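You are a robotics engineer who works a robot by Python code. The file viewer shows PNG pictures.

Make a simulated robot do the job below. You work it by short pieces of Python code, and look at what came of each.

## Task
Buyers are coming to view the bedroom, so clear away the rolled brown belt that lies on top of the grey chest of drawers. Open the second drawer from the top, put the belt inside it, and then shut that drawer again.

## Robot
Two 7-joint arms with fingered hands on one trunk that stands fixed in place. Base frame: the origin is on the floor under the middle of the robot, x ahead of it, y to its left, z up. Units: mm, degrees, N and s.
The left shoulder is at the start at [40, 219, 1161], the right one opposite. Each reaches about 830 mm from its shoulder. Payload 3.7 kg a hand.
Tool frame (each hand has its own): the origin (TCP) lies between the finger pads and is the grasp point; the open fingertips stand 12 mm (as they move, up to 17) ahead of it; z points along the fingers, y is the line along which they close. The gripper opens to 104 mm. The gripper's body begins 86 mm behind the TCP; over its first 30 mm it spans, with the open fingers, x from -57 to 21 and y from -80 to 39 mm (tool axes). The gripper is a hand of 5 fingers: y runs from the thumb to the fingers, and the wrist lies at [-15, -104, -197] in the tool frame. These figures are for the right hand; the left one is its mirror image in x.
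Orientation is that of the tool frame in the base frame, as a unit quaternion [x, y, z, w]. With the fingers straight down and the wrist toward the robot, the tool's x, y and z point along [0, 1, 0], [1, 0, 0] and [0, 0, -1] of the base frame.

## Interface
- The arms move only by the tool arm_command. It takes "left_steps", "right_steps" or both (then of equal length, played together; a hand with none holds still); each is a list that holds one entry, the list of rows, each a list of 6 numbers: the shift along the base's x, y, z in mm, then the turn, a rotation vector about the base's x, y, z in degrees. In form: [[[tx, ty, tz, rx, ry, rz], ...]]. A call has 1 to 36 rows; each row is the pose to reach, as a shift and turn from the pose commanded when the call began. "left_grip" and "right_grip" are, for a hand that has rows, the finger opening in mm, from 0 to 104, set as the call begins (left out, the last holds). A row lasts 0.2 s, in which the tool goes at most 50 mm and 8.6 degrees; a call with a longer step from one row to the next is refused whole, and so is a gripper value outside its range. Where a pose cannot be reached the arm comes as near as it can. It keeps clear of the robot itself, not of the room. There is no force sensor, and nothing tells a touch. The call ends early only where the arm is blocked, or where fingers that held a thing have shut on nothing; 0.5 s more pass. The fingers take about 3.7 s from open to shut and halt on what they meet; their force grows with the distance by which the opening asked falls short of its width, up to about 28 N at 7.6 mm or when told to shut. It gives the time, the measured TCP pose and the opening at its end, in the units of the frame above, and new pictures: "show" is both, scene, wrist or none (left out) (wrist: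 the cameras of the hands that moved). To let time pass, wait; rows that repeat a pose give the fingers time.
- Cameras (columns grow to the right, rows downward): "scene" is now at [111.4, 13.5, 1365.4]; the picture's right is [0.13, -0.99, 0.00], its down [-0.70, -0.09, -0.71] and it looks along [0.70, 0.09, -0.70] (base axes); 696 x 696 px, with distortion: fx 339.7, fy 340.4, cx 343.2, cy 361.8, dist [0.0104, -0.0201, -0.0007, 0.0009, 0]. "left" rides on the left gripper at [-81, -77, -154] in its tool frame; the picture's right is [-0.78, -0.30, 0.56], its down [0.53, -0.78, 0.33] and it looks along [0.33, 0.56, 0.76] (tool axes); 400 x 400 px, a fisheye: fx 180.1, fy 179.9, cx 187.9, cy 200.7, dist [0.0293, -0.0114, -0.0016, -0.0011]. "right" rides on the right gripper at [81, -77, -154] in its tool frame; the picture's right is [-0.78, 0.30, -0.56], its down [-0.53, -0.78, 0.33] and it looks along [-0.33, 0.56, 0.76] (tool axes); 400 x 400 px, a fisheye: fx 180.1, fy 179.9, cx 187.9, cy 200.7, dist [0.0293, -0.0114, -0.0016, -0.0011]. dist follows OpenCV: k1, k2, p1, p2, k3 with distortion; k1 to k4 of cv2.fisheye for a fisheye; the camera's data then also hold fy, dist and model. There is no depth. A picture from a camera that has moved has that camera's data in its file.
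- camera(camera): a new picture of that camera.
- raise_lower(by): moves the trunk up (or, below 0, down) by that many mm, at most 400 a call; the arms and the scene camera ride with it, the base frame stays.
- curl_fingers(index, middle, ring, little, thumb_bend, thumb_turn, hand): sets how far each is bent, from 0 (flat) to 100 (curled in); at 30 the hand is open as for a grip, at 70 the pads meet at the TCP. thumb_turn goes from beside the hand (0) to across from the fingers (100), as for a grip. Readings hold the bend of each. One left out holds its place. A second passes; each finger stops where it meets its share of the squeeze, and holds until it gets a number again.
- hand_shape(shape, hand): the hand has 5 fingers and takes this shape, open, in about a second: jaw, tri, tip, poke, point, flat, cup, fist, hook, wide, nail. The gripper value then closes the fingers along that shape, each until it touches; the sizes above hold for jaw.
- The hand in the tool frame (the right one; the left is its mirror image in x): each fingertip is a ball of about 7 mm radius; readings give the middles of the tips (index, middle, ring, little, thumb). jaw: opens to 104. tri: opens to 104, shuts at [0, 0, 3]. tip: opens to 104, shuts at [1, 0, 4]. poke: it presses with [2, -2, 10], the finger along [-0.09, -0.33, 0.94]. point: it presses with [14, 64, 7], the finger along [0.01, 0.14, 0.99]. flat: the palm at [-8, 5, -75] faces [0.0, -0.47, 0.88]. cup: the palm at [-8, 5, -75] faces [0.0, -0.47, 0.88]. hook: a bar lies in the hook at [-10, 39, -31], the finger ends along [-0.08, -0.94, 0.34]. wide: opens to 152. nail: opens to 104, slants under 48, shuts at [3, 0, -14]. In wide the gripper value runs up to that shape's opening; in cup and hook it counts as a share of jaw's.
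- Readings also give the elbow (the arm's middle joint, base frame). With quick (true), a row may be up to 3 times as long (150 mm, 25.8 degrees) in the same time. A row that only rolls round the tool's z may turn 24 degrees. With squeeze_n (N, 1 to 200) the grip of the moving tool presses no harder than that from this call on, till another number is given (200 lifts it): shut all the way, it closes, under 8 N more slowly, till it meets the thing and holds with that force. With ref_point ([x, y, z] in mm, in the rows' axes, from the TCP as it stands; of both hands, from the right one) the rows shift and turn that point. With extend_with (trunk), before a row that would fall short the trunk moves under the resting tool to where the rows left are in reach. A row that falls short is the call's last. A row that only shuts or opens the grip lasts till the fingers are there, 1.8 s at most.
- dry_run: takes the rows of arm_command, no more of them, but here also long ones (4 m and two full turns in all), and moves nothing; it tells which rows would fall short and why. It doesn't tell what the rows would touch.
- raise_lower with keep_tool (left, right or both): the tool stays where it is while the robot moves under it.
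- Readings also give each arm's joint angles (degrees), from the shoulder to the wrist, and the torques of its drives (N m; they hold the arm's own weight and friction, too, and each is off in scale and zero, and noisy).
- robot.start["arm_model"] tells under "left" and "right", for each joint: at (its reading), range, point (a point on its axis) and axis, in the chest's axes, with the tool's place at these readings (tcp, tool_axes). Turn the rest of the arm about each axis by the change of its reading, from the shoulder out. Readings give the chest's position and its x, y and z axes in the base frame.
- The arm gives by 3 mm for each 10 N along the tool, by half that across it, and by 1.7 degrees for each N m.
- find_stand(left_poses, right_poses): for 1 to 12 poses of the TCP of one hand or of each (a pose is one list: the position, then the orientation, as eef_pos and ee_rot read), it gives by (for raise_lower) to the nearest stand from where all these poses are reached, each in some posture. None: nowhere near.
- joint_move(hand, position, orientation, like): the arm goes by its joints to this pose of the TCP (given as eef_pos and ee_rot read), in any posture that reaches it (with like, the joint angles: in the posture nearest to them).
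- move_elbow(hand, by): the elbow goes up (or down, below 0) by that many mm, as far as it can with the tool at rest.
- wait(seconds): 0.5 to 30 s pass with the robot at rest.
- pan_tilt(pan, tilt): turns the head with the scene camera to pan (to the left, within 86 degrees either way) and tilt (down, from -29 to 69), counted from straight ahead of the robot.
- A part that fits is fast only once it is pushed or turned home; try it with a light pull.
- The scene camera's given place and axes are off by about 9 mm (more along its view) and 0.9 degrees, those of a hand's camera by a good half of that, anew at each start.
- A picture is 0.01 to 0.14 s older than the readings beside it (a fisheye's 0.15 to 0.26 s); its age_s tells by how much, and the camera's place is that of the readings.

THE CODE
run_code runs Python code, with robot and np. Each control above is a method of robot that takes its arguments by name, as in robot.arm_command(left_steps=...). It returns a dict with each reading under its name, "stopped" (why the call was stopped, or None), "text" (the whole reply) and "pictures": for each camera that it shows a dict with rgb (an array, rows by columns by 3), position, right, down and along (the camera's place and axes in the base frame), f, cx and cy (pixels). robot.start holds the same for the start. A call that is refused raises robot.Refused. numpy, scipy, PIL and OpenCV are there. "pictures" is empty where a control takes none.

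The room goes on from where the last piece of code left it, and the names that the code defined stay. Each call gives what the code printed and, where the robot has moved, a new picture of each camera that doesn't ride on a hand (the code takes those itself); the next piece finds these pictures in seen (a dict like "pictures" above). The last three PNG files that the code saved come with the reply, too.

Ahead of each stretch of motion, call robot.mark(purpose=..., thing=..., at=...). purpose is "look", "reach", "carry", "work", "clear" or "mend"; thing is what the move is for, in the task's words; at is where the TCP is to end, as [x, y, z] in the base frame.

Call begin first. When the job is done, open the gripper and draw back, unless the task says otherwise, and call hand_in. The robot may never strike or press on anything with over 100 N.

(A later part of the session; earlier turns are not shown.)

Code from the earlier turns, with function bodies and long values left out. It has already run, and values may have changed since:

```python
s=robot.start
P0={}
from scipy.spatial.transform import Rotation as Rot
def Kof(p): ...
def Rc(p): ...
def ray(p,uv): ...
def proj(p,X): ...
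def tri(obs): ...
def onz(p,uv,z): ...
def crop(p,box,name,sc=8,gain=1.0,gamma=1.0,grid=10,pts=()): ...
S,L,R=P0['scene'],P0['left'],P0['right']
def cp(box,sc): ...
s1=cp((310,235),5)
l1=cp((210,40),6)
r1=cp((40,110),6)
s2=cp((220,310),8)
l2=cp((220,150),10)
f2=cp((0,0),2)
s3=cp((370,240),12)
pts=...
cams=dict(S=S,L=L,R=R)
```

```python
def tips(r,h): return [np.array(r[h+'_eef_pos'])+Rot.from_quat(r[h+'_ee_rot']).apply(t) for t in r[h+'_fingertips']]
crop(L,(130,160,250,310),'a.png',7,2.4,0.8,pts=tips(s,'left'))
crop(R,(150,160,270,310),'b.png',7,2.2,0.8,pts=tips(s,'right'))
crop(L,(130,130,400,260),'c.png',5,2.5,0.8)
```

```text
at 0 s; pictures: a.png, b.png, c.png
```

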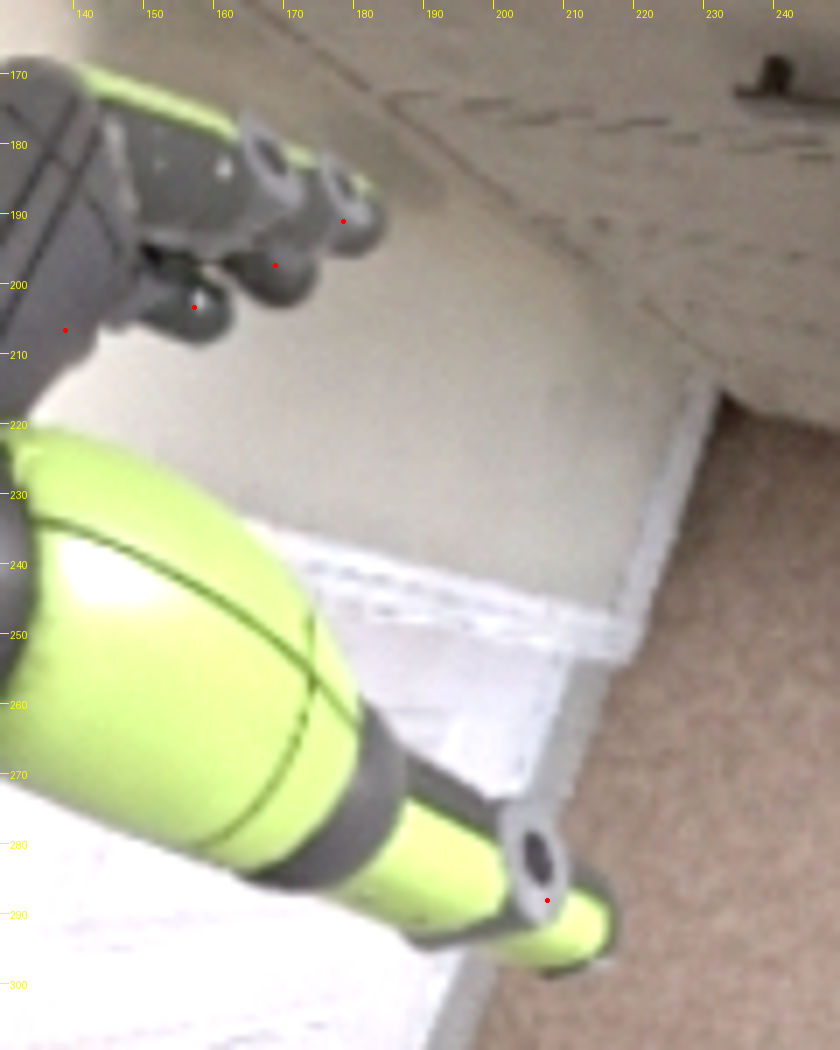

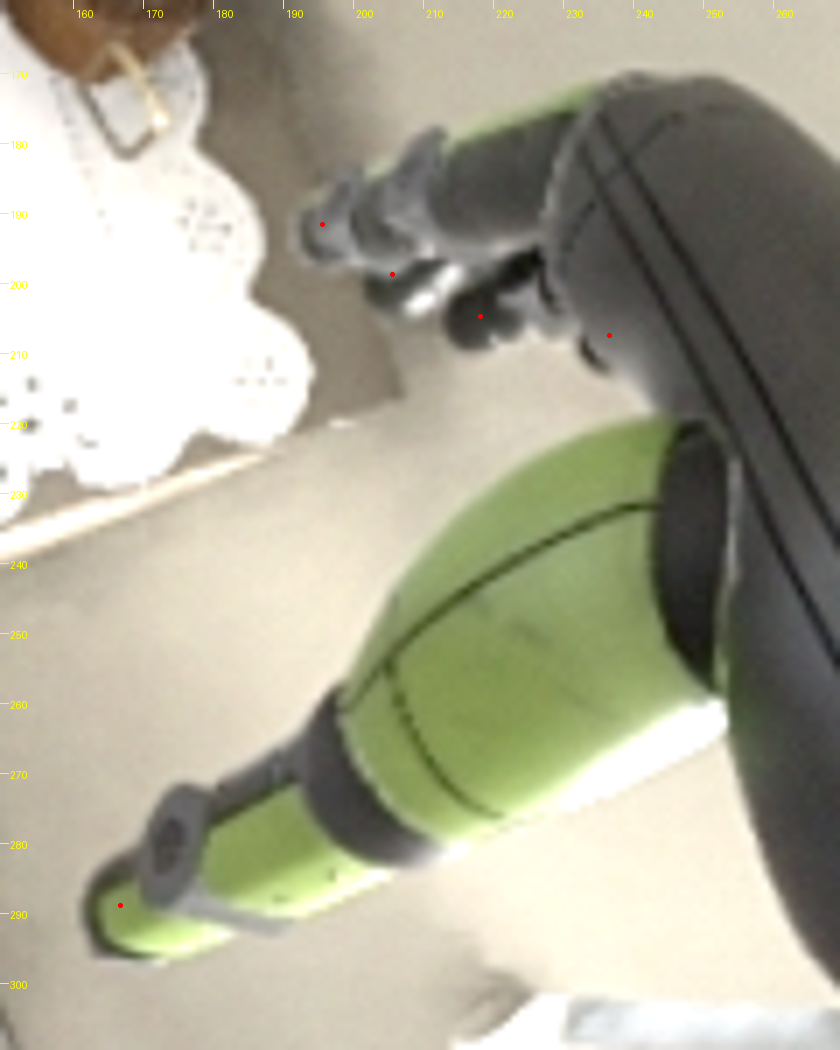

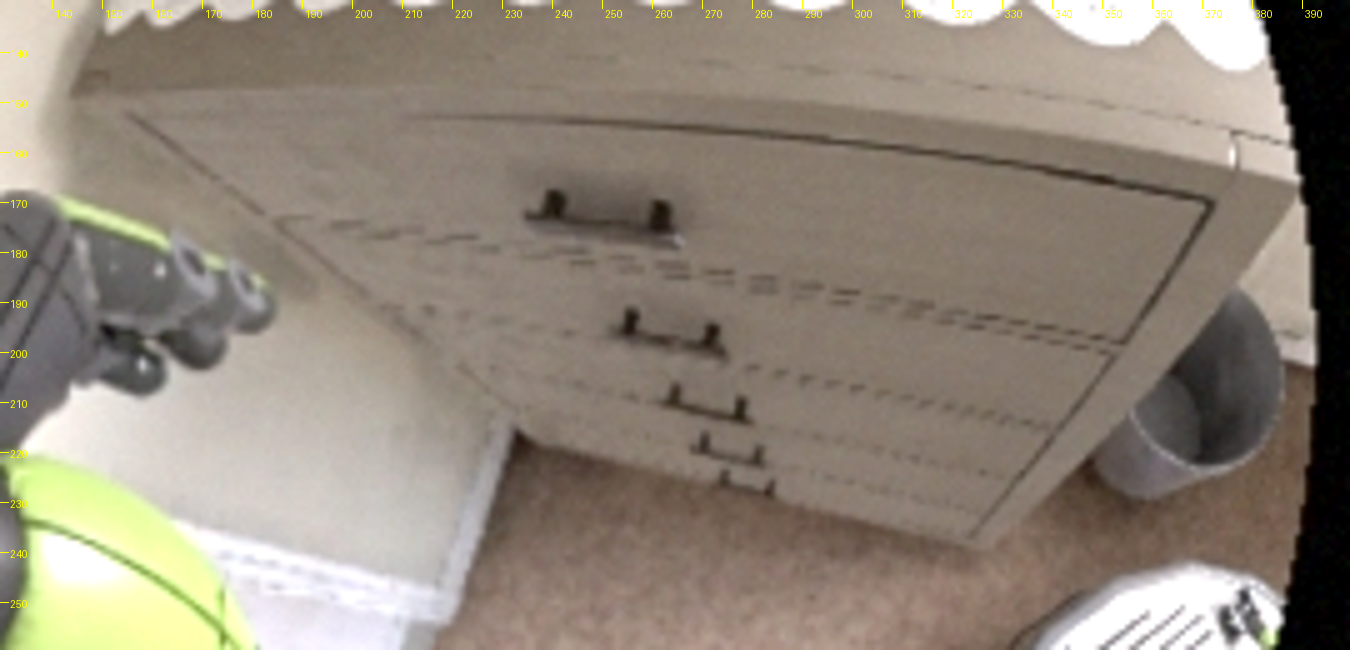

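```python
from scipy.optimize import least_squares
def adj(p,x):
    # x: translation & rotation in camera's own axes
    q=dict(p); R0=Rc(p); U,_,Vt=np.linalg.svd(R0); R0=U@Vt
    q['position']=p['position']+R0@x[:3]; R1=R0@Rot.from_rotvec(np.radians(x[3:6])).as_matrix()
    q['right'],q['down'],q['along']=R1.T
    return q
sa=cp((0,160),7); sb=cp((430,130),7); sc_=cp((230,410),5); la=cp((130,160),7); ra=cp((150,160),7); lc=cp((130,130),5)
tl=tips(s,'left'); tr=tips(s,'right')
known=[('S',tl[0],sa(722,513)),('S',tl[1],sa(638,512)),('S',tl[2],sa(543,487)),('S',tl[3],sa(395,378)),
('S',tr[0],sb(191,468)),('S',tr[1],sb(311,478)),('S',tr[3],sb(607,314)),
('L',tl[0],la(351,223)),('L',tl[1],la(283,273)),('L',tl[2],la(199,313)),
('R',tr[0],ra(326,230)),('R',tr[1],ra(396,282)),('R',tr[2],ra(476,320))]
pts['floorc']=dict(S=sc_(620,933),L=lc(985,549),R=r1(250,922))
pts['h3a']=dict(S=sc_(215,117),L=l2(450,586))
pts['h3b']=dict(S=sc_(272,194),L=l2(582,613))
pts['h4a']=dict(S=sc_(256,281),L=l2(510,683))
pts['h4b']=dict(S=sc_(306,354),L=l2(618,708))
pts['d1b']=dict(S=sc_(585,287),L=lc(1127,343))
pts['d2t']=dict(S=sc_(584,309),L=lc(1116,354))
pts['d2b']=dict(S=sc_(582,509),L=lc(1052,428))
names=list(pts)
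X0=np.array([tri([(cams[c],uv) for c,uv in pts[k].items()])[0] for k in names])
def unpack(x):
    return {c:x[6*i:6*i+6] for i,c in enumerate('SLR')},x[18],x[19],dict(zip(names,x[20:].reshape(-1,3)))
def res(x):
    off,zt,yaw,X=unpack(x); C={c:adj(cams[c],off[c]) for c in 'SLR'}; r=[]
    for c in 'SLR':
        k=1 if c=='S' else .55
        r+=list(off[c][:3]/(np.array([6,6,9])*k))+list(off[c][3:]/(0.7*k))
    for c,Xk,uv in known: r+=list((proj(C[c],Xk)-uv)/1.5)
    for k in names:
        w=1.2 if k in('farcorner','backcorner','floorc','vase','beltc') else .5
        for c,uv in pts[k].items(): r+=list((proj(C[c],X[k])-uv)/w)
    for k in ['fl3','fl4','fl5','sc1','sc2','sc3','corner','farcorner','backcorner']: r.append((X[k][2]-zt)/.7)
    u=np.array([np.cos(yaw),np.sin(yaw),0]); n=np.array([-u[1],u[0],0])
    r.append(X['floorc'][2]/5); r+=list((X['floorc']-X['corner'])[:2]/1.5)
    for k in ['farcorner','drc','d1b','d2t','d2b']: r.append((X[k]-X['corner'])@n/1)
    r.append((X['backcorner']-X['corner'])@u/1)
    for i in '234':
        for e in 'ab': r+=list((X['h'+i+e]-X['h1'+e])[:2]/1)
    for i in '1234': r.append((X['h'+i+'a']-X['h'+i+'b'])[2]/1); r.append((X['h'+i+'a']-X['h'+i+'b'])@n/1)
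    return np.array(r)
sol=least_squares(res,np.r_[np.zeros(18),1015,0.78,X0.ravel()],loss='soft_l1')
off,zt,yaw,X=unpack(sol.x)
np.set_printoptions(precision=2,suppress=True)
print(off,zt,np.degrees(yaw),np.sqrt(np.mean(sol.fun**2)),np.abs(sol.fun).max())
U=np.array([np.cos(yaw),np.sin(yaw),0]); N=np.array([-U[1],U[0],0]); Z=np.array([0,0,1.]); O=X['corner']*[1,1,0]
def ch(P): P=np.array(P)-O; return np.array([P@U,P@N,P@Z])
def wd(u,n,z): return O+u*U+n*N+z*Z
for k in names: print(k,X[k],ch(X[k]))
Sa,La,Ra=[adj(cams[c],off[c]) for c in 'SLR']
```

```text
{'S': array([-0.82, -0.84, -9.6 ,  0.59, -0.38, -0.11]), 'L': array([-3.09, -1.75,  0.74, -0.56,  0.53,  0.15]), 'R': array([-1.19, -1.33, -7.42,  0.02,  0.2 ,  0.67])} 1024.7057422329924 44.807410832557636 0.4195285260711971 1.7310375424333817
fl3 [ 710.49  105.31 1024.69] [ 295.11 -177.5  1024.69]
fl4 [ 613.89   10.69 1024.72] [ 159.9  -176.56 1024.72]
fl5 [ 523.06  -77.89 1024.64] [  33.03 -175.39 1024.64]
sc1 [ 445.95  -10.33 1024.84] [  25.93  -73.12 1024.84]
sc2 [ 493.92   36.31 1024.8 ] [  92.84  -73.83 1024.8 ]
sc3 [ 542.56   83.41 1024.8 ] [ 160.53  -74.69 1024.8 ]
corner [ 376.03   23.27 1024.46] [   0.      0.   1024.46]
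drc [401.1   48.81 995.7 ] [ 35.79   0.45 995.7 ]
farcorner [ 872.63  516.5  1024.71] [ 699.92   -0.03 1024.71]
backcorner [ 620.58 -222.98 1024.68] [  -0.03 -347.05 1024.68]
beltc [ 702.13  -19.41 1061.58] [ 201.29 -260.1  1061.58]
buckle [ 640.24  -66.05 1060.15] [ 124.5  -249.57 1060.15]
buckleb [ 643.52  -67.16 1026.82] [ 126.05 -252.67 1026.82]
h1a [635.57 294.02 912.95] [374.94   9.19 912.95]
h1b [590.02 248.84 912.73] [310.79   9.23 912.73]
h2a [635.52 294.11 725.03] [374.97   9.28 725.03]
h2b [590.13 249.1  725.05] [311.05   9.33 725.05]
floorc [376.7   22.78   1.04] [ 0.14 -0.82  1.04]
vase [ 782.5   152.78 1032.93] [ 379.65 -194.56 1032.93]
h3a [635.53 294.26 538.05] [375.08   9.38 538.05]
h3b [590.03 248.87 538.08] [310.82   9.25 538.08]
h4a [635.33 294.35 350.25] [375.01   9.59 350.25]
h4b [589.93 249.25 350.29] [311.01   9.59 350.29]
d1b [400.14  48.33 829.21] [ 34.77   0.78 829.21]
d2t [401.59  49.27 810.36] [ 36.46   0.43 810.36]
d2b [404.29  50.49 630.43] [ 39.23  -0.6  630.43]
at 0 s; pictures: none, as the robot has not moved
```

```python
def onplane(p,uv,P,nrm):
    o,d=ray(p,uv); return o+d*((P-o)@nrm)/(d@nrm)
# belt rim
for xy in [(150,280),(686,305),(410,152),(430,417),(270,392),(600,398)]:
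    print('rim',ch(onz(Sa,s3(*xy),1061)))
for xy in [(420,620),(140,470),(250,590),(490,625)]: print('base',ch(onz(Sa,s3(*xy),1025)))
print('buckle root',ch(onz(Sa,s3(525,436),1060)))
# wall: skirting foot
for uv in [sc_(985,590),f2(1020,1240),f2(1165,1390)]: print('skirt',ch(onz(Sa,uv,0)))
for uv in [sc_(115,165),f2(390,948)]: print('skirt far',ch(onz(Sa,uv,0)))
# bar
for xy in [(152,152),(230,240),(290,305),(318,380)]: print('bar1 S',[ch(onz(Sa,s2(*xy),z)) for z in (906,913,920)])
for xy in [(152,230),(320,246),(455,268),(460,297),(320,280)]: print('bar1 L',[ch(onz(La,l2(*xy),z)) for z in (906,913,920)])
for xy in [(105,148),(108,225),(113,305)]: print('bar1 R',[ch(onz(Ra,r1(*xy),z)) for z in (906,913,920)])
AM=s['arm_model']
def fk(h,q,chest=np.array([1.7,2.5,1160.9])):
    m=AM[h]; Rm=np.eye(3); t=np.zeros(3); P=[]
    for i in range(7):
        p=np.array(m['point'][i]); a=np.array(m['axis'][i]); a=a/np.linalg.norm(a)
        P.append(Rm@p+t)
        Ri=Rot.from_rotvec(a*np.radians(q[i]-m['at'][i])).as_matrix()
        t=Rm@(p-Ri@p)+t; Rm=Rm@Ri
    return Rm@np.array(m['tcp'])+t+chest, Rm@np.array(m['tool_axes']).T, np.array(P)+chest
print(fk('left',s['left_joint angles']))
r=robot.dry_run(right_steps=[[[281,38,-150,0,0,0],[281,38,-210,0,0,0]]]); print(r)
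```

```text
rim [ 224.92 -226.33 1061.  ]
rim [ 168.76 -286.69 1061.  ]
rim [ 231.06 -288.39 1061.  ]
rim [ 168.58 -231.68 1061.  ]
rim [ 188.33 -217.76 1061.  ]
rim [ 157.13 -255.69 1061.  ]
base [ 168.02 -235.22 1025.  ]
base [ 227.62 -230.28 1025.  ]
base [ 190.25 -220.08 1025.  ]
base [ 160.41 -242.88 1025.  ]
buckle root [ 157.29 -240.35 1060.  ]
skirt [   4.63 -368.49    0.  ]
skirt [-360.37 -370.      0.  ]
skirt [-609.39 -378.62    0.  ]
skirt far [754.71  -2.59   0.  ]
skirt far [765.26 267.99   0.  ]
bar1 S [array([406.54,  15.55, 906.  ]), array([397.48,  18.06, 913.  ]), array([388.35,  20.65, 920.  ])]
bar1 S [array([359.66,  14.89, 906.  ]), array([351.24,  17.48, 913.  ]), array([342.88,  20.  , 920.  ])]
bar1 S [array([326.71,  13.94, 906.  ]), array([318.85,  16.53, 913.  ]), array([310.92,  19.04, 920.  ])]
bar1 S [array([296.99,  21.19, 906.  ]), array([289.55,  23.64, 913.  ]), array([282.12,  26.09, 920.  ])]
bar1 L [array([394.45,  14.59, 906.  ]), array([390.83,  17.76, 913.  ]), array([387.29,  20.86, 920.  ])]
bar1 L [array([341.42,  13.42, 906.  ]), array([338.65,  16.59, 913.  ]), array([335.88,  19.76, 920.  ])]
bar1 L [array([300.83,  14.84, 906.  ]), array([298.7 ,  17.94, 913.  ]), array([296.49,  21.12, 920.  ])]
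bar1 L [array([297.48,  23.24, 906.  ]), array([295.34,  26.2 , 913.  ]), array([293.28,  29.24, 920.  ])]
bar1 L [array([338.77,  23.8 , 906.  ]), array([336.  ,  26.84, 913.  ]), array([333.3,  29.8, 920. ])]
bar1 R [array([398.82,  19.55, 906.  ]), array([393.02,  19.67, 913.  ]), array([387.29,  19.73, 920.  ])]
bar1 R [array([346.28,  19.45, 906.  ]), array([341.19,  19.57, 913.  ]), array([336.24,  19.69, 920.  ])]
bar1 R [array([296.43,  19.63, 906.  ]), array([292.04,  19.76, 913.  ]), array([287.73,  19.81, 920.  ])]
(array([ 413.58,  369.56, 1201.16]), array([[ 0.,  1.,  0.],
       [ 1., -0.,  0.],
       [ 0.,  0., -1.]]), array([[  40.4 ,  151.6 , 1161.7 ],
       [  40.4 ,  220.1 , 1161.8 ],
       [  41.17,  307.01, 1200.49],
       [  60.38,  505.83, 1299.56],
       [ 143.46,  477.92, 1338.2 ],
       [ 308.62,  384.29, 1398.17],
       [ 341.86,  384.35, 1354.3 ]]))
{'stopped': None, 'text': 'every row is in reach\nright fingertips at the last pose, as now bent (base frame): [[760.0, -15.0, 1044.0], [761.0, -32.0, 1043.0], [761.0, -49.0, 1047.0], [759.0, -64.0, 1066.0], [643.0, -20.0, 1045.0]]', 'every row is in reach': '', 'right fingertips at the last pose, as now bent (base frame)': [[760.0, -15.0, 1044.0], [761.0, -32.0, 1043.0], [761.0, -49.0, 1047.0], [759.0, -64.0, 1066.0], [643.0, -20.0, 1045.0]], 'pictures': {}}
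at 0 s; pictures: scene
```

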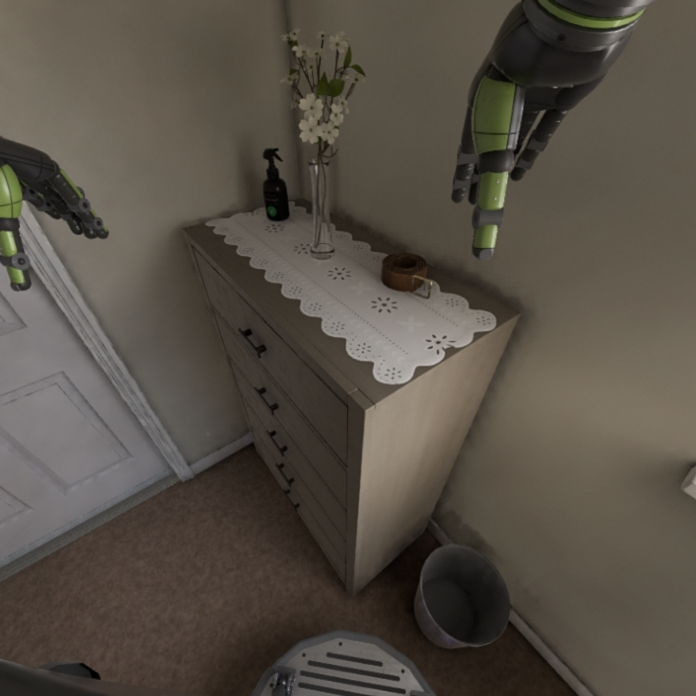

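```python
def frame(y,z):
    z=np.array(z,float); z/=np.linalg.norm(z); y=np.array(y,float); y=y-z*(y@z); y/=np.linalg.norm(y)
    return Rot.from_matrix(np.array([np.cross(y,z),y,z]).T)
def ease(n,a=0.25):
    t=np.linspace(0,1,2001); v=np.minimum(1,np.minimum(t,1-t)/a); c=np.cumsum(v); c=(c-c[0])/(c[-1]-c[0])
    return np.interp(np.arange(1,n+1)/n,t,c)
def rows(p0,R0,poses): return [[*(np.array(p)-p0).round(2).tolist(),*np.degrees((Rr*R0.inv()).as_rotvec()).round(3).tolist()] for p,Rr in poses]
def steps(p0,R0,poses):
    ps=[(p0,R0)]+list(poses)
    return max(np.linalg.norm(b[0]-a[0]) for a,b in zip(ps,ps[1:])),max(np.degrees((b[1]*a[1].inv()).magnitude()) for a,b in zip(ps,ps[1:]))
def ik(h,q0,p,Rr,chest=np.array([1.7,2.5,1160.9])):
    lim=np.array(AM[h]['range']); q0=np.array(q0,float)
    def f(q):
        t,M,_=fk(h,q,chest); return np.r_[t-p,np.degrees((Rot.from_matrix(M)*Rr.inv()).as_rotvec())*5,(q-q0)*0.05]
    so=least_squares(f,np.clip(q0,lim[:,0]+.1,lim[:,1]-.1),bounds=(lim[:,0],lim[:,1])); return so.x,np.linalg.norm(so.fun[:6])
def sim(h,q,poses,every=4,chest=np.array([1.7,2.5,1160.9])):
    for i,(p,Rr) in enumerate(poses):
        q,e=ik(h,q,p,Rr,chest)
        if i%every==every-1 or i==len(poses)-1:
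            P=fk(h,q,chest)[2]; print(i,q.round(0),round(e,1),'elbow',ch(P[3]).round(0),'wrist',ch(P[5]).round(0))
    return q
pL=np.array(s['left_eef_pos']); RL=Rot.from_quat(s['left_ee_rot'])
RH=frame(-Z,-N); pre=wd(348,90,725)
rv=(RH*RL.inv()).as_rotvec(); print(np.degrees(rv),np.degrees(np.linalg.norm(rv)))
posesL=[(pL+(pre-pL)*t,Rot.from_rotvec(rv*t)*RL) for t in ease(26,0.2)]
print(steps(pL,RL,posesL))
q=sim('left',s['left_joint angles'],posesL)
more=[(wd(348,n,725),RH) for n in (50,16,60,120,180,240,270)]
sim('left',q,more,1)
print(robot.dry_run(left_steps=[rows(pL,RL,posesL+more)])['text'])
```

```text
[-100.71   41.92  100.71] 148.46961908313548
(np.float64(23.87269104658315), np.float64(7.1379624559199994))
3 [ -5. 112.  27. 108. 105. -72.  38.] 0.0 elbow [ 125.  562. 1288.] wrist [ 230.  298. 1363.]
7 [-16. 109.  23. 105. 106. -61.  57.] 0.0 elbow [ 144.  552. 1264.] wrist [ 278.  291. 1272.]
11 [-35. 109.  22. 100. 116. -45.  69.] 0.0 elbow [ 166.  532. 1242.] wrist [ 317.  292. 1165.]
15 [-64. 111.  33.  90. 140. -31.  69.] 0.0 elbow [ 191.  498. 1202.] wrist [ 339.  296. 1049.]
19 [-66. 117.  22.  94. 164. -16.  75.] 67.8 elbow [ 200.  473. 1206.] wrist [307. 297. 997.]
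23 [-66. 118.  19.  99. 164.  -8.  97.] 137.0 elbow [ 202.  467. 1208.] wrist [282. 292. 986.]
25 [-66. 119.  19.  99. 164.  -7. 100.] 145.8 elbow [ 202.  465. 1209.] wrist [279. 291. 986.]
0 [-66. 127.  19.  99. 164.  -3. 108.] 156.6 elbow [ 209.  422. 1225.] wrist [272. 248. 997.]
1 [-66. 134.  19.  98. 164.  -0. 115.] 165.5 elbow [ 209.  383. 1237.] wrist [ 265.  212. 1005.]
2 [-66. 125.  19.  99. 164.  -4. 106.] 154.0 elbow [ 208.  433. 1221.] wrist [274. 259. 994.]
3 [-66. 113.  19.  99. 164. -10.  95.] 137.3 elbow [ 194.  494. 1197.] wrist [282. 322. 976.]
4 [-66. 102.  19.  97. 164. -16.  85.] 120.1 elbow [ 170.  544. 1174.] wrist [285. 382. 957.]
5 [-66.  93.  19.  93. 164. -23.  77.] 103.9 elbow [ 144.  580. 1155.] wrist [285. 439. 939.]
6 [ -0.  58. -19.  58. 134. -54.  76.] 0.2 elbow [100. 551. 987.] wrist [333. 467. 830.]
left hand would fall short: row 18, 19, 20, 21, 22, 23, 24, 25, 26, 27, 28, 29, 30, 31, 32, 33 (row 18: joint 1, 5 at its end (1 is at the shoulder); short by 20.0 mm and 6.0 degrees; another posture of the arm reaches the last pose; with extend_with the robot looks for a place from which the rows are in reach)
left fingertips at the last pose, as now bent (base frame): [[438.0, 459.0, 668.0], [427.0, 447.0, 667.0], [412.0, 438.0, 666.0], [388.0, 441.0, 669.0], [433.0, 456.0, 785.0]]
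at 0 s; pictures: scene
```

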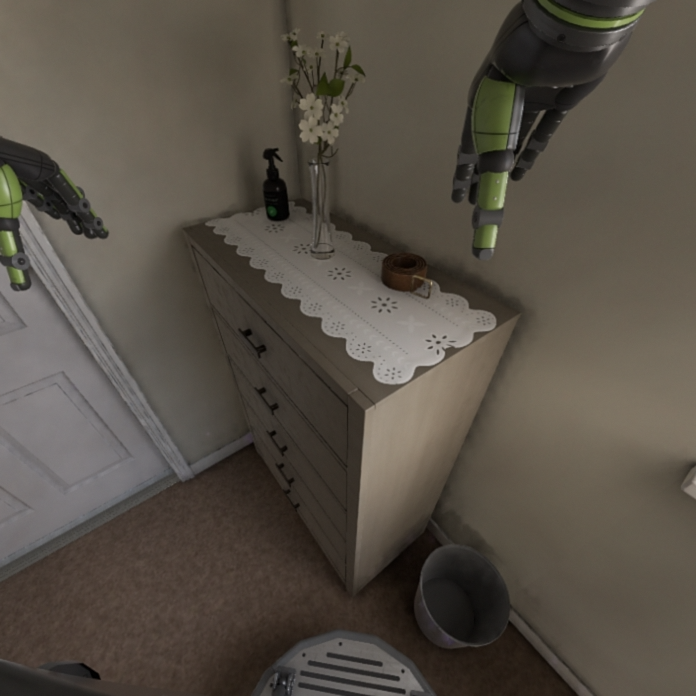

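```python
for seed in ([0,58,-19,58,134,-54,76],[20,40,-10,50,100,-50,76],[30,25,10,50,70,-50,76],[20,30,0,50,90,-50,76],[20,45,-40,50,150,-50,76]):
    q,e=ik('left',seed,pre,RH); print('seed',seed,q.round(0),round(e,1),ch(fk('left',q)[2][3]).round(0))
    sim('left',q,more,2)
qpre,e=ik('left',[20,40,-10,50,100,-50,76],pre,RH)
q0=np.array(s['left_joint angles'])
for t in np.linspace(0,1,11):
    p,M,P=fk('left',q0+(qpre-q0)*t); print(round(t,1),ch(p).round(0),ch(P[5]).round(0),ch(P[3]).round(0))
```

```text
seed [0, 58, -19, 58, 134, -54, 76] [ 23.  45. -35.  58. 115. -43.  96.] 0.0 [128. 456. 954.]
1 [ 32.  36. -40.  50. 109. -41. 100.] 0.0 elbow [135. 395. 948.] wrist [333. 213. 829.]
3 [ 19.  48. -32.  60. 118. -44.  93.] 0.0 elbow [123. 477. 958.] wrist [333. 317. 829.]
5 [  3.  56. -20.  60. 129. -52.  80.] 0.0 elbow [103. 540. 979.] wrist [333. 437. 829.]
6 [ -1.  57. -17.  58. 132. -54.  76.] 0.0 elbow [ 98. 551. 984.] wrist [333. 467. 829.]
seed [20, 40, -10, 50, 100, -50, 76] [ 18.  38. -16.  58.  98. -51.  99.] 0.0 [103. 442. 926.]
1 [ 28.  30. -21.  50.  92. -49. 102.] 0.0 elbow [113. 382. 926.] wrist [333. 213. 829.]
3 [ 14.  40. -13.  60. 100. -52.  97.] 0.0 elbow [ 98. 463. 928.] wrist [333. 317. 829.]
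5 [  0.  47.  -2.  60. 110. -60.  85.] 0.0 elbow [ 79. 526. 946.] wrist [333. 437. 829.]
6 [ -3.  48.   1.  58. 112. -62.  82.] 0.0 elbow [ 75. 537. 951.] wrist [333. 467. 829.]
seed [30, 25, 10, 50, 70, -50, 76] [ 17.  24.  10.  58.  73. -65.  98.] 0.0 [ 69. 399. 893.]
1 [ 26.  19.   5.  50.  69. -61.  99.] 0.0 elbow [ 82. 346. 902.] wrist [333. 213. 829.]
3 [ 14.  26.  12.  60.  75. -67.  96.] 0.0 elbow [ 64. 417. 893.] wrist [333. 317. 829.]
5 [  3.  33.  22.  60.  84. -75.  87.] 0.0 elbow [ 52. 481. 903.] wrist [333. 437. 829.]
6 [  1.  35.  25.  58.  86. -77.  85.] 0.0 elbow [ 51. 493. 908.] wrist [333. 467. 829.]
seed [20, 30, 0, 50, 90, -50, 76] [ 17.  32.  -5.  58.  87. -57.  99.] 0.0 [ 88. 427. 910.]
1 [ 26.  26. -10.  50.  82. -54. 101.] 0.0 elbow [ 99. 369. 914.] wrist [333. 213. 829.]
3 [ 13.  34.  -2.  60.  89. -59.  98.] 0.0 elbow [ 83. 447. 911.] wrist [333. 317. 829.]
5 [  1.  41.   9.  60.  99. -66.  87.] 0.0 elbow [ 65. 510. 925.] wrist [333. 437. 829.]
6 [ -2.  43.  12.  58. 101. -68.  84.] 0.0 elbow [ 63. 522. 931.] wrist [333. 467. 829.]
seed [20, 45, -40, 50, 150, -50, 76] [ 30.  50. -53.  58. 133. -36.  89.] 0.1 [149. 458. 981.]
1 [ 39.  41. -59.  50. 128. -35.  94.] 0.0 elbow [155. 398. 972.] wrist [333. 213. 829.]
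3 [ 26.  53. -51.  60. 136. -38.  86.] 0.0 elbow [144. 479. 986.] wrist [333. 317. 829.]
5 [ 10.  62. -40.  60. 148. -46.  71.] 0.0 elbow [ 125.  541. 1009.] wrist [333. 437. 829.]
6 [  7.  64. -38.  58. 151. -49.  68.] 0.0 elbow [ 121.  551. 1014.] wrist [333. 467. 829.]
0.0 [ 271.  219. 1201.] [ 207.  304. 1398.] [ 116.  565. 1300.]
0.1 [ 306.  229. 1184.] [ 255.  340. 1371.] [ 125.  579. 1260.]
0.2 [ 341.  239. 1157.] [ 298.  373. 1331.] [ 132.  587. 1218.]
0.3 [ 372.  245. 1121.] [ 334.  398. 1280.] [ 137.  588. 1175.]
0.4 [ 398.  247. 1076.] [ 363.  415. 1220.] [ 139.  584. 1132.]
0.5 [ 416.  242. 1023.] [ 383.  421. 1153.] [ 140.  573. 1090.]
0.6 [425. 229. 964.] [ 392.  415. 1083.] [ 137.  557. 1050.]
0.7 [423. 206. 901.] [ 392.  398. 1012.] [ 133.  535. 1013.]
0.8 [410. 175. 839.] [382. 370. 945.] [125. 508. 980.]
0.9 [385. 136. 779.] [362. 332. 883.] [116. 477. 950.]
1.0 [348.  90. 725.] [333. 287. 829.] [103. 442. 926.]
at 0 s; pictures: none, as the robot has not moved
```

```python
def brief(r,h):
    p=np.array(r[h+'_eef_pos'])
    print('t',r['time'],'stop',r['stopped'],'tcp',p,'ch',ch(p).round(1),'open',r[h+'_opening'],'q',r[h+'_joint angles'],'tau',r[h+'_joint torques'],'elbow',ch(r[h+'_elbow']).round(0),'chest',r['chest position'])
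    print('  tips',r[h+'_fingertips'],'bend',r[h+'_bend'])
def shot(c):
    p=robot.camera(camera=c)['pictures'][c]; return p
pre=wd(348,100,725)
robot.mark(purpose='reach',thing='handle of the second drawer from the top',at=wd(348,16,725).round().tolist())
r=robot.joint_move(hand='left',position=pre.round(1).tolist(),orientation=RH.as_quat().tolist(),like=qpre.round(1).tolist())
print(r['text']); brief(r,'left')
L1=shot('left'); S1=shot('scene'); r_1=r
hp=[wd(u,9.3,z) for u in (311,375) for z in (913,725,538)]
crop(adj(L1,off['L']),(0,0,400,400),'a.png',2,1.8,0.8,grid=50,pts=hp)
c=proj(adj(L1,off['L']),wd(343,15,725)).astype(int); print(c)
crop(adj(L1,off['L']),(c[0]-50,c[1]-50,c[0]+50,c[1]+50),'b.png',10,2,0.8,pts=hp)
```

```text
time: 3.9
left_eef_pos: [553.5, 340.3, 725.1]
left_ee_rot: [-0.27, 0.654, -0.653, 0.271]
left_opening: 103.6
left_shape: jaw
left_bend: [30.0, 30.0, 30.0, 30.0, 30.0, 97.0]
left_fingertips: [[-5.6, 57.5, 2.7], [10.9, 59.7, 4.0], [27.8, 59.7, 0.1], [42.7, 56.6, -19.4], [0.0, -59.4, 1.8]]
left_joint angles: [16.2, 38.6, -14.5, 60.1, 97.2, -51.6, 99.4]
left_joint torques: [10.09, 8.92, 3.51, 4.99, 0.58, 0.01, 0.19]
left_elbow: [129.8, 411.6, 924.0]
right_eef_pos: [420.9, -57.6, 1255.4]
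right_ee_rot: [0.707, 0.707, -0.001, -0.001]
right_opening: 103.2
right_shape: jaw
right_bend: [30.0, 30.0, 30.0, 30.0, 30.0, 97.0]
right_fingertips: [[6.1, 58.8, 3.7], [-11.0, 59.7, 4.7], [-28.3, 59.5, -0.7], [-43.0, 57.3, -19.8], [-0.2, -58.7, 2.8]]
right_joint angles: [135.4, 27.0, -88.2, 98.6, -81.7, 94.3, -107.9]
right_joint torques: [11.53, 0.18, 4.61, -4.44, -0.75, -0.26, 0.09]
right_elbow: [242.8, -344.3, 1371.2]
trunk travel left (down, up): [-398.0, 74.0]
chest position: [2.0, 2.3, 1160.6]
chest axes: [[1.0, 0.0, -0.0015], [0.0, 1.0, -0.0012], [0.0015, 0.0012, 1.0]]
head pan, tilt: [7.4, 44.7]
t 3.9 stop None tcp [553.5 340.3 725.1] ch [349.3  99.9 725.1] open 103.6 q [16.2, 38.6, -14.5, 60.1, 97.2, -51.6, 99.4] tau [10.09, 8.92, 3.51, 4.99, 0.58, 0.01, 0.19] elbow [ 99. 449. 924.] chest [2.0, 2.3, 1160.6]
  tips [[-5.6, 57.5, 2.7], [10.9, 59.7, 4.0], [27.8, 59.7, 0.1], [42.7, 56.6, -19.4], [0.0, -59.4, 1.8]] bend [30.0, 30.0, 30.0, 30.0, 30.0, 97.0]
[217 245]
at 4 s; pictures: scene, a.png, b.png
```

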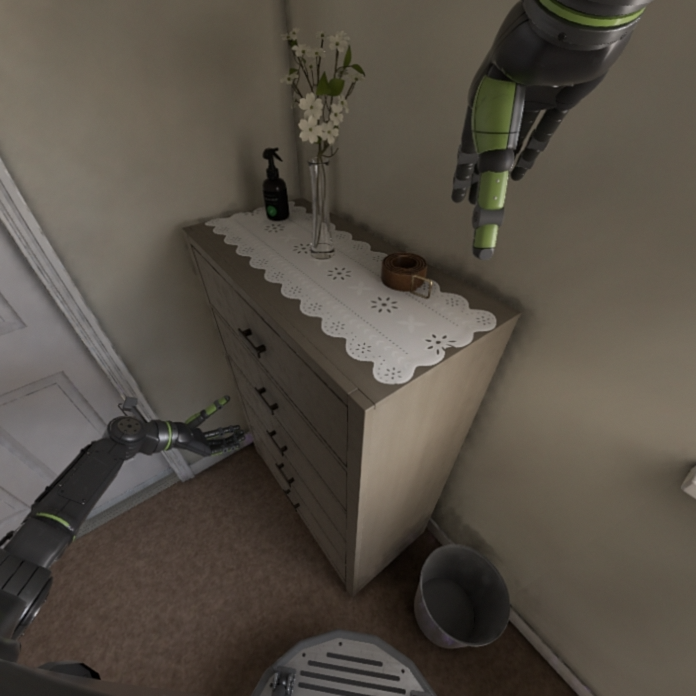

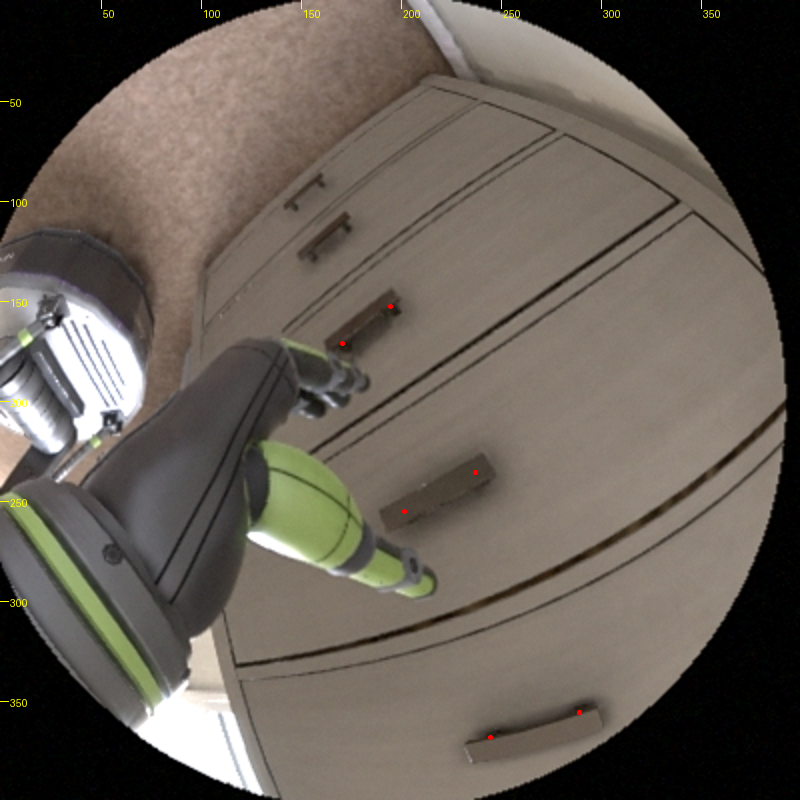

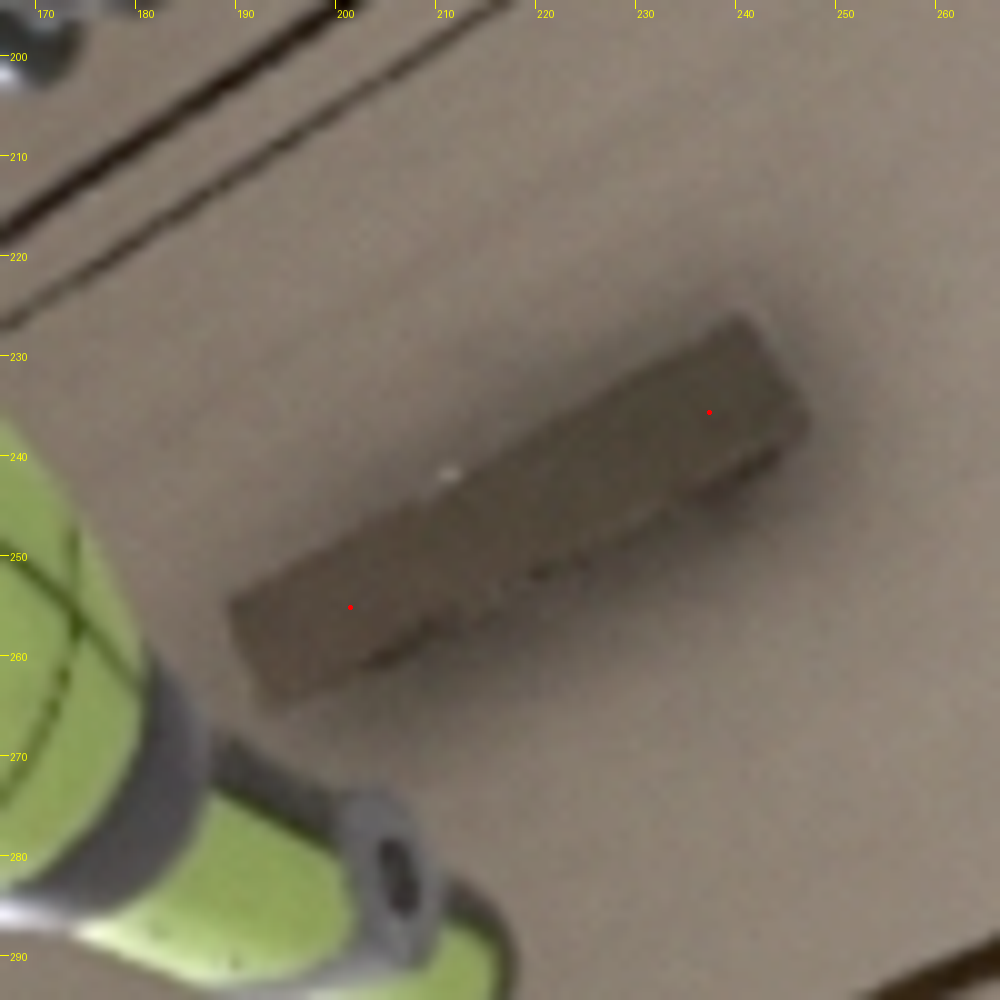

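```python
L1a=adj(L1,off['L']); S1a=adj(S1,off['S']); b=cp((167,195),10)
for xy in [(228,603),(265,714),(742,312),(812,425)]: print(ch(onplane(L1a,b(*xy),wd(0,21,0),N)))
for xy in [(236,665),(241,681),(679,201),(693,211),(556,130),(565,134)]: print('gap',ch(onplane(L1a,f2(*xy),wd(0,0,0),N)))
crop(S1a,(180,370,300,470),'a.png',9,2.2,0.8,pts=hp+tips(r,'left'))
crop(L1a,(220,330,320,400),'b.png',10,2,0.8,pts=hp+[wd(u,21,z) for u in (297,389) for z in (903,923)])
crop(L1a,(130,75,230,190),'c.png',9,2,0.8,pts=hp+[wd(u,9.3,350) for u in (311,375)])
```

```text
[297.22  21.   718.9 ]
[297.   21.  737.5]
[387.89  21.   718.4 ]
[389.48  21.   737.44]
gap [ 37.1    0.   810.71]
gap [ 38.76  -0.   830.85]
gap [670.07   0.   623.43]
gap [670.56   0.   640.93]
gap [669.9   -0.   434.42]
gap [670.13   0.   451.14]
at 4 s; pictures: a.png, b.png, c.png
```

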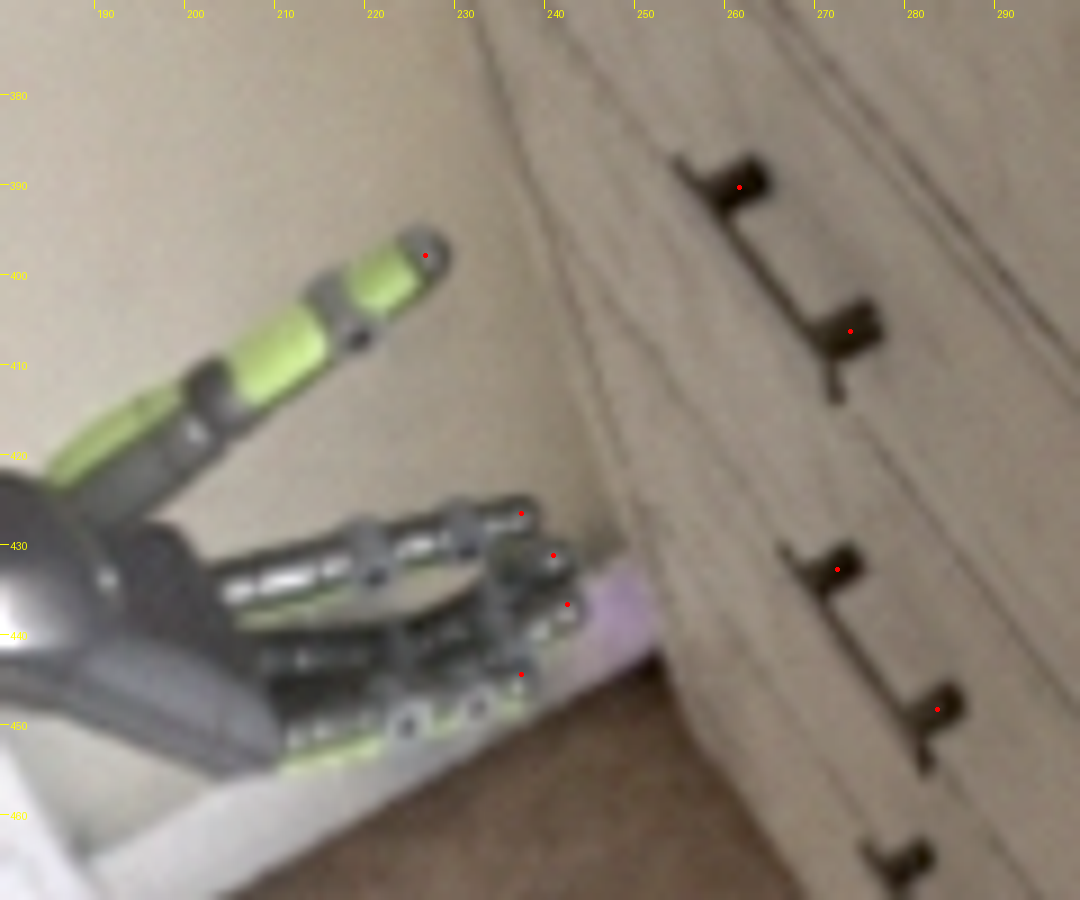

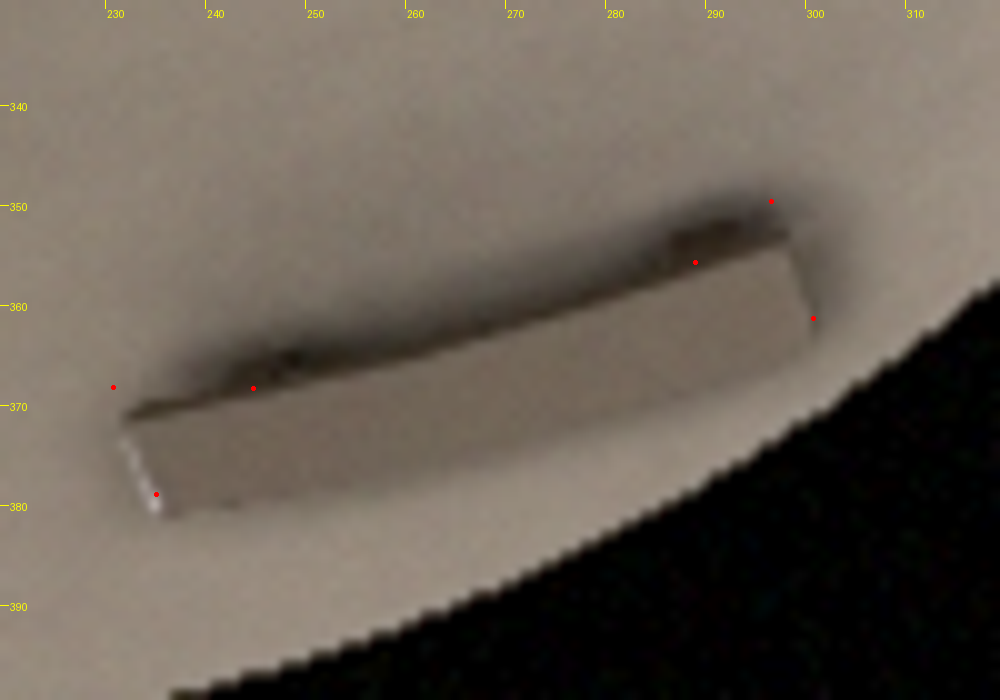

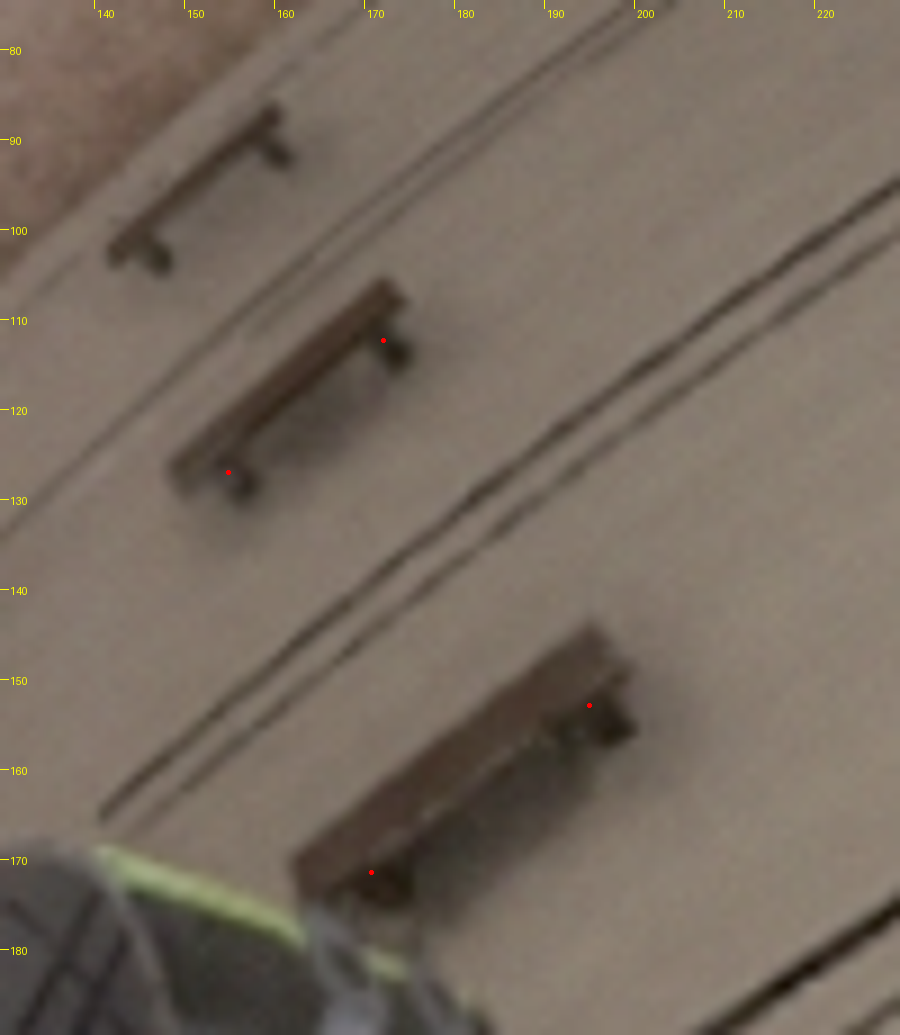

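```python
def lin(d,n,a=0.3): return [[*(np.array(d)*t).round(2).tolist(),0,0,0] for t in ease(n,a)]
robot.mark(purpose='reach',thing='handle of the second drawer from the top',at=wd(349,19,727).round().tolist())
r=robot.arm_command(left_steps=[lin(-80*N+2*Z,10)],left_grip=44,show='both')
brief(r,'left')
L2a=adj(r['pictures']['left'],off['L']); S2a=adj(r['pictures']['scene'],off['S'])
print([ch(t).round(1) for t in tips(r,'left')])
hc=[wd(u,21,z) for u in (297,389) for z in (718.5,737.5)]
crop(S2a,(215,365,300,435),'a.png',12,2.2,0.8,pts=hp+tips(r,'left'))
crop(L2a,(130,170,270,290),'b.png',7,2,0.8,pts=hc+tips(r,'left'))
```

```text
t 6.3 stop None tcp [609.  282.8 726.1] ch [348.2  19.9 726.1] open 44.4 q [26.4, 31.1, -20.0, 53.3, 90.4, -49.1, 103.6] tau [12.46, 6.01, 2.74, 5.09, 0.58, 0.29, 0.11] elbow [111. 389. 923.] chest [1.0, 1.5, 1159.6]
  tips [[-6.4, 28.3, 4.5], [10.3, 28.9, 4.2], [27.6, 30.2, -0.2], [42.3, 30.7, -11.8], [0.5, -29.9, 2.5]] bend [53.0, 53.0, 53.0, 53.0, 52.0, 100.0]
[array([354.7,  15.5, 697.8]), array([338. ,  15.8, 697.2]), array([320.7,  20.2, 695.8]), array([306. ,  31.8, 695.3]), array([347.6,  17.3, 756. ])]
at 6 s; pictures: scene, a.png, b.png
```

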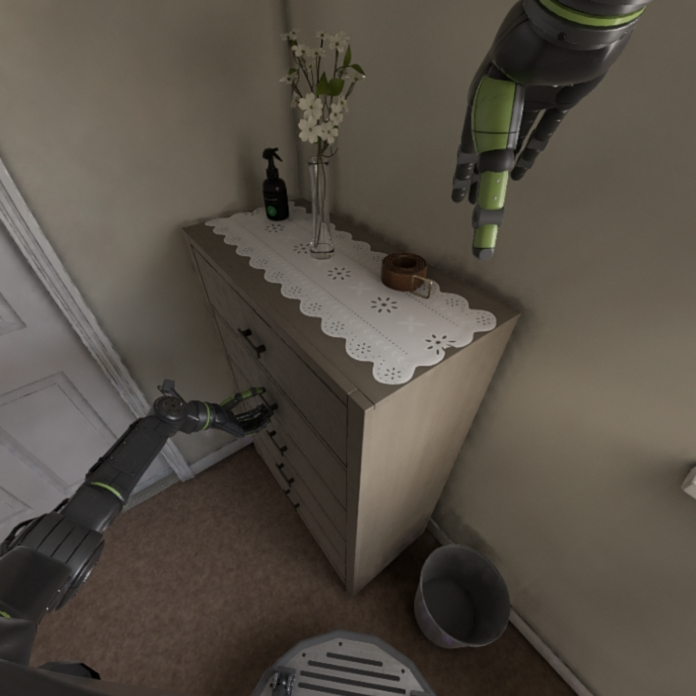

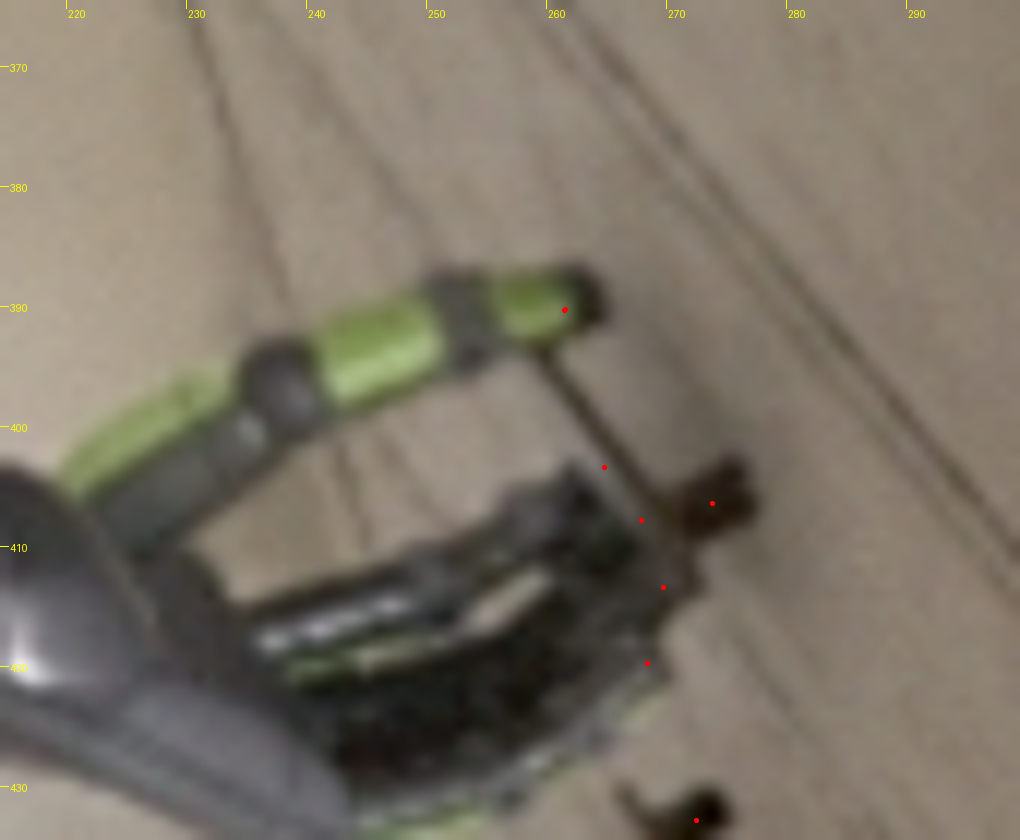

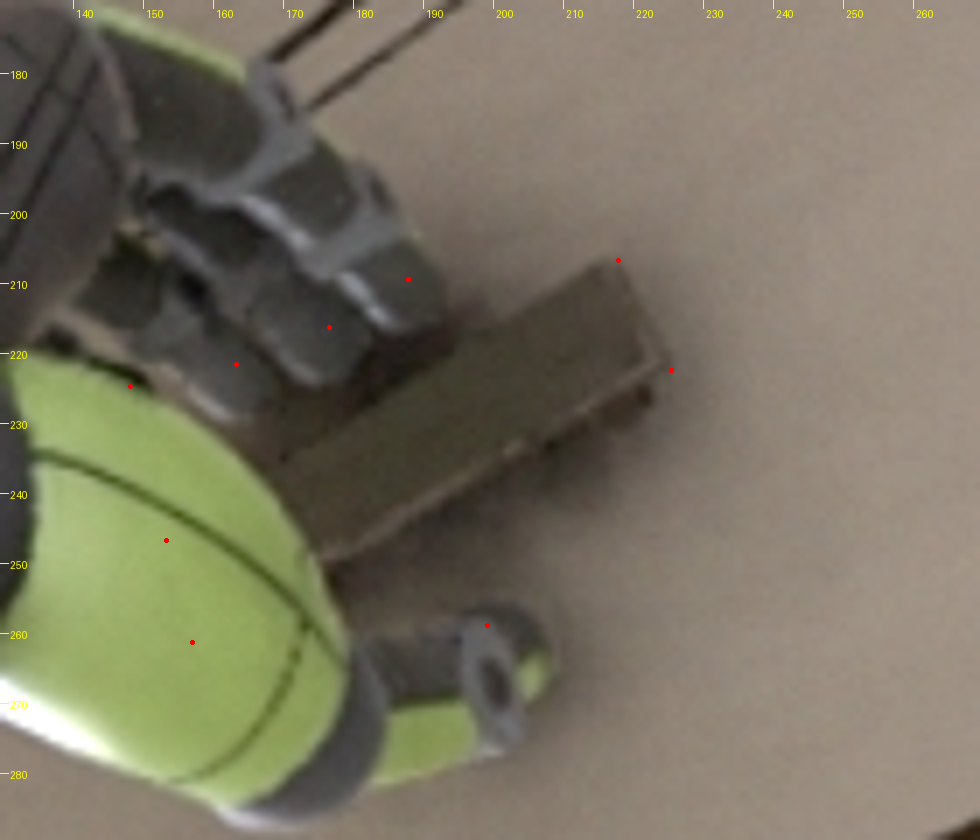

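```python
robot.mark(purpose='reach',thing='handle of the second drawer from the top',at=wd(348,14,727).round().tolist())
rw=lin(-6*N+0.8*Z,3); rw+= [rw[-1]]*4
r=robot.arm_command(left_steps=[rw],left_grip=0,show='both')
brief(r,'left'); r_grip=r
L3a=adj(r['pictures']['left'],off['L']); S3a=adj(r['pictures']['scene'],off['S'])
print([ch(t).round(1) for t in tips(r,'left')])
crop(S3a,(215,365,300,435),'a.png',12,2.2,0.8,pts=hp+tips(r,'left'))
crop(L3a,(130,170,270,290),'b.png',7,2,0.8,pts=hc+tips(r,'left'))
```

```text
t 8.1 stop None tcp [613.6 278.5 727.1] ch [348.4  13.7 727.1] open 6.6 q [27.3, 30.4, -20.3, 52.4, 90.0, -48.9, 103.7] tau [13.72, 7.25, 3.15, 5.55, 0.64, 0.21, 0.24] elbow [110. 382. 927.] chest [1.4, 1.4, 1159.6]
  tips [[-5.5, 14.7, 4.5], [10.6, 10.3, 4.8], [28.3, 15.9, 0.3], [43.2, 15.9, -12.4], [0.3, -10.9, 3.2]] bend [64.0, 67.0, 63.0, 65.0, 68.0, 100.0]
[array([354. ,   9.2, 712.4]), array([337.9,   8.8, 716.8]), array([320.2,  13.3, 711.1]), array([305.2,  25.9, 711.1]), array([348.1,  10.4, 738. ])]
at 8 s; pictures: scene, a.png, b.png
```

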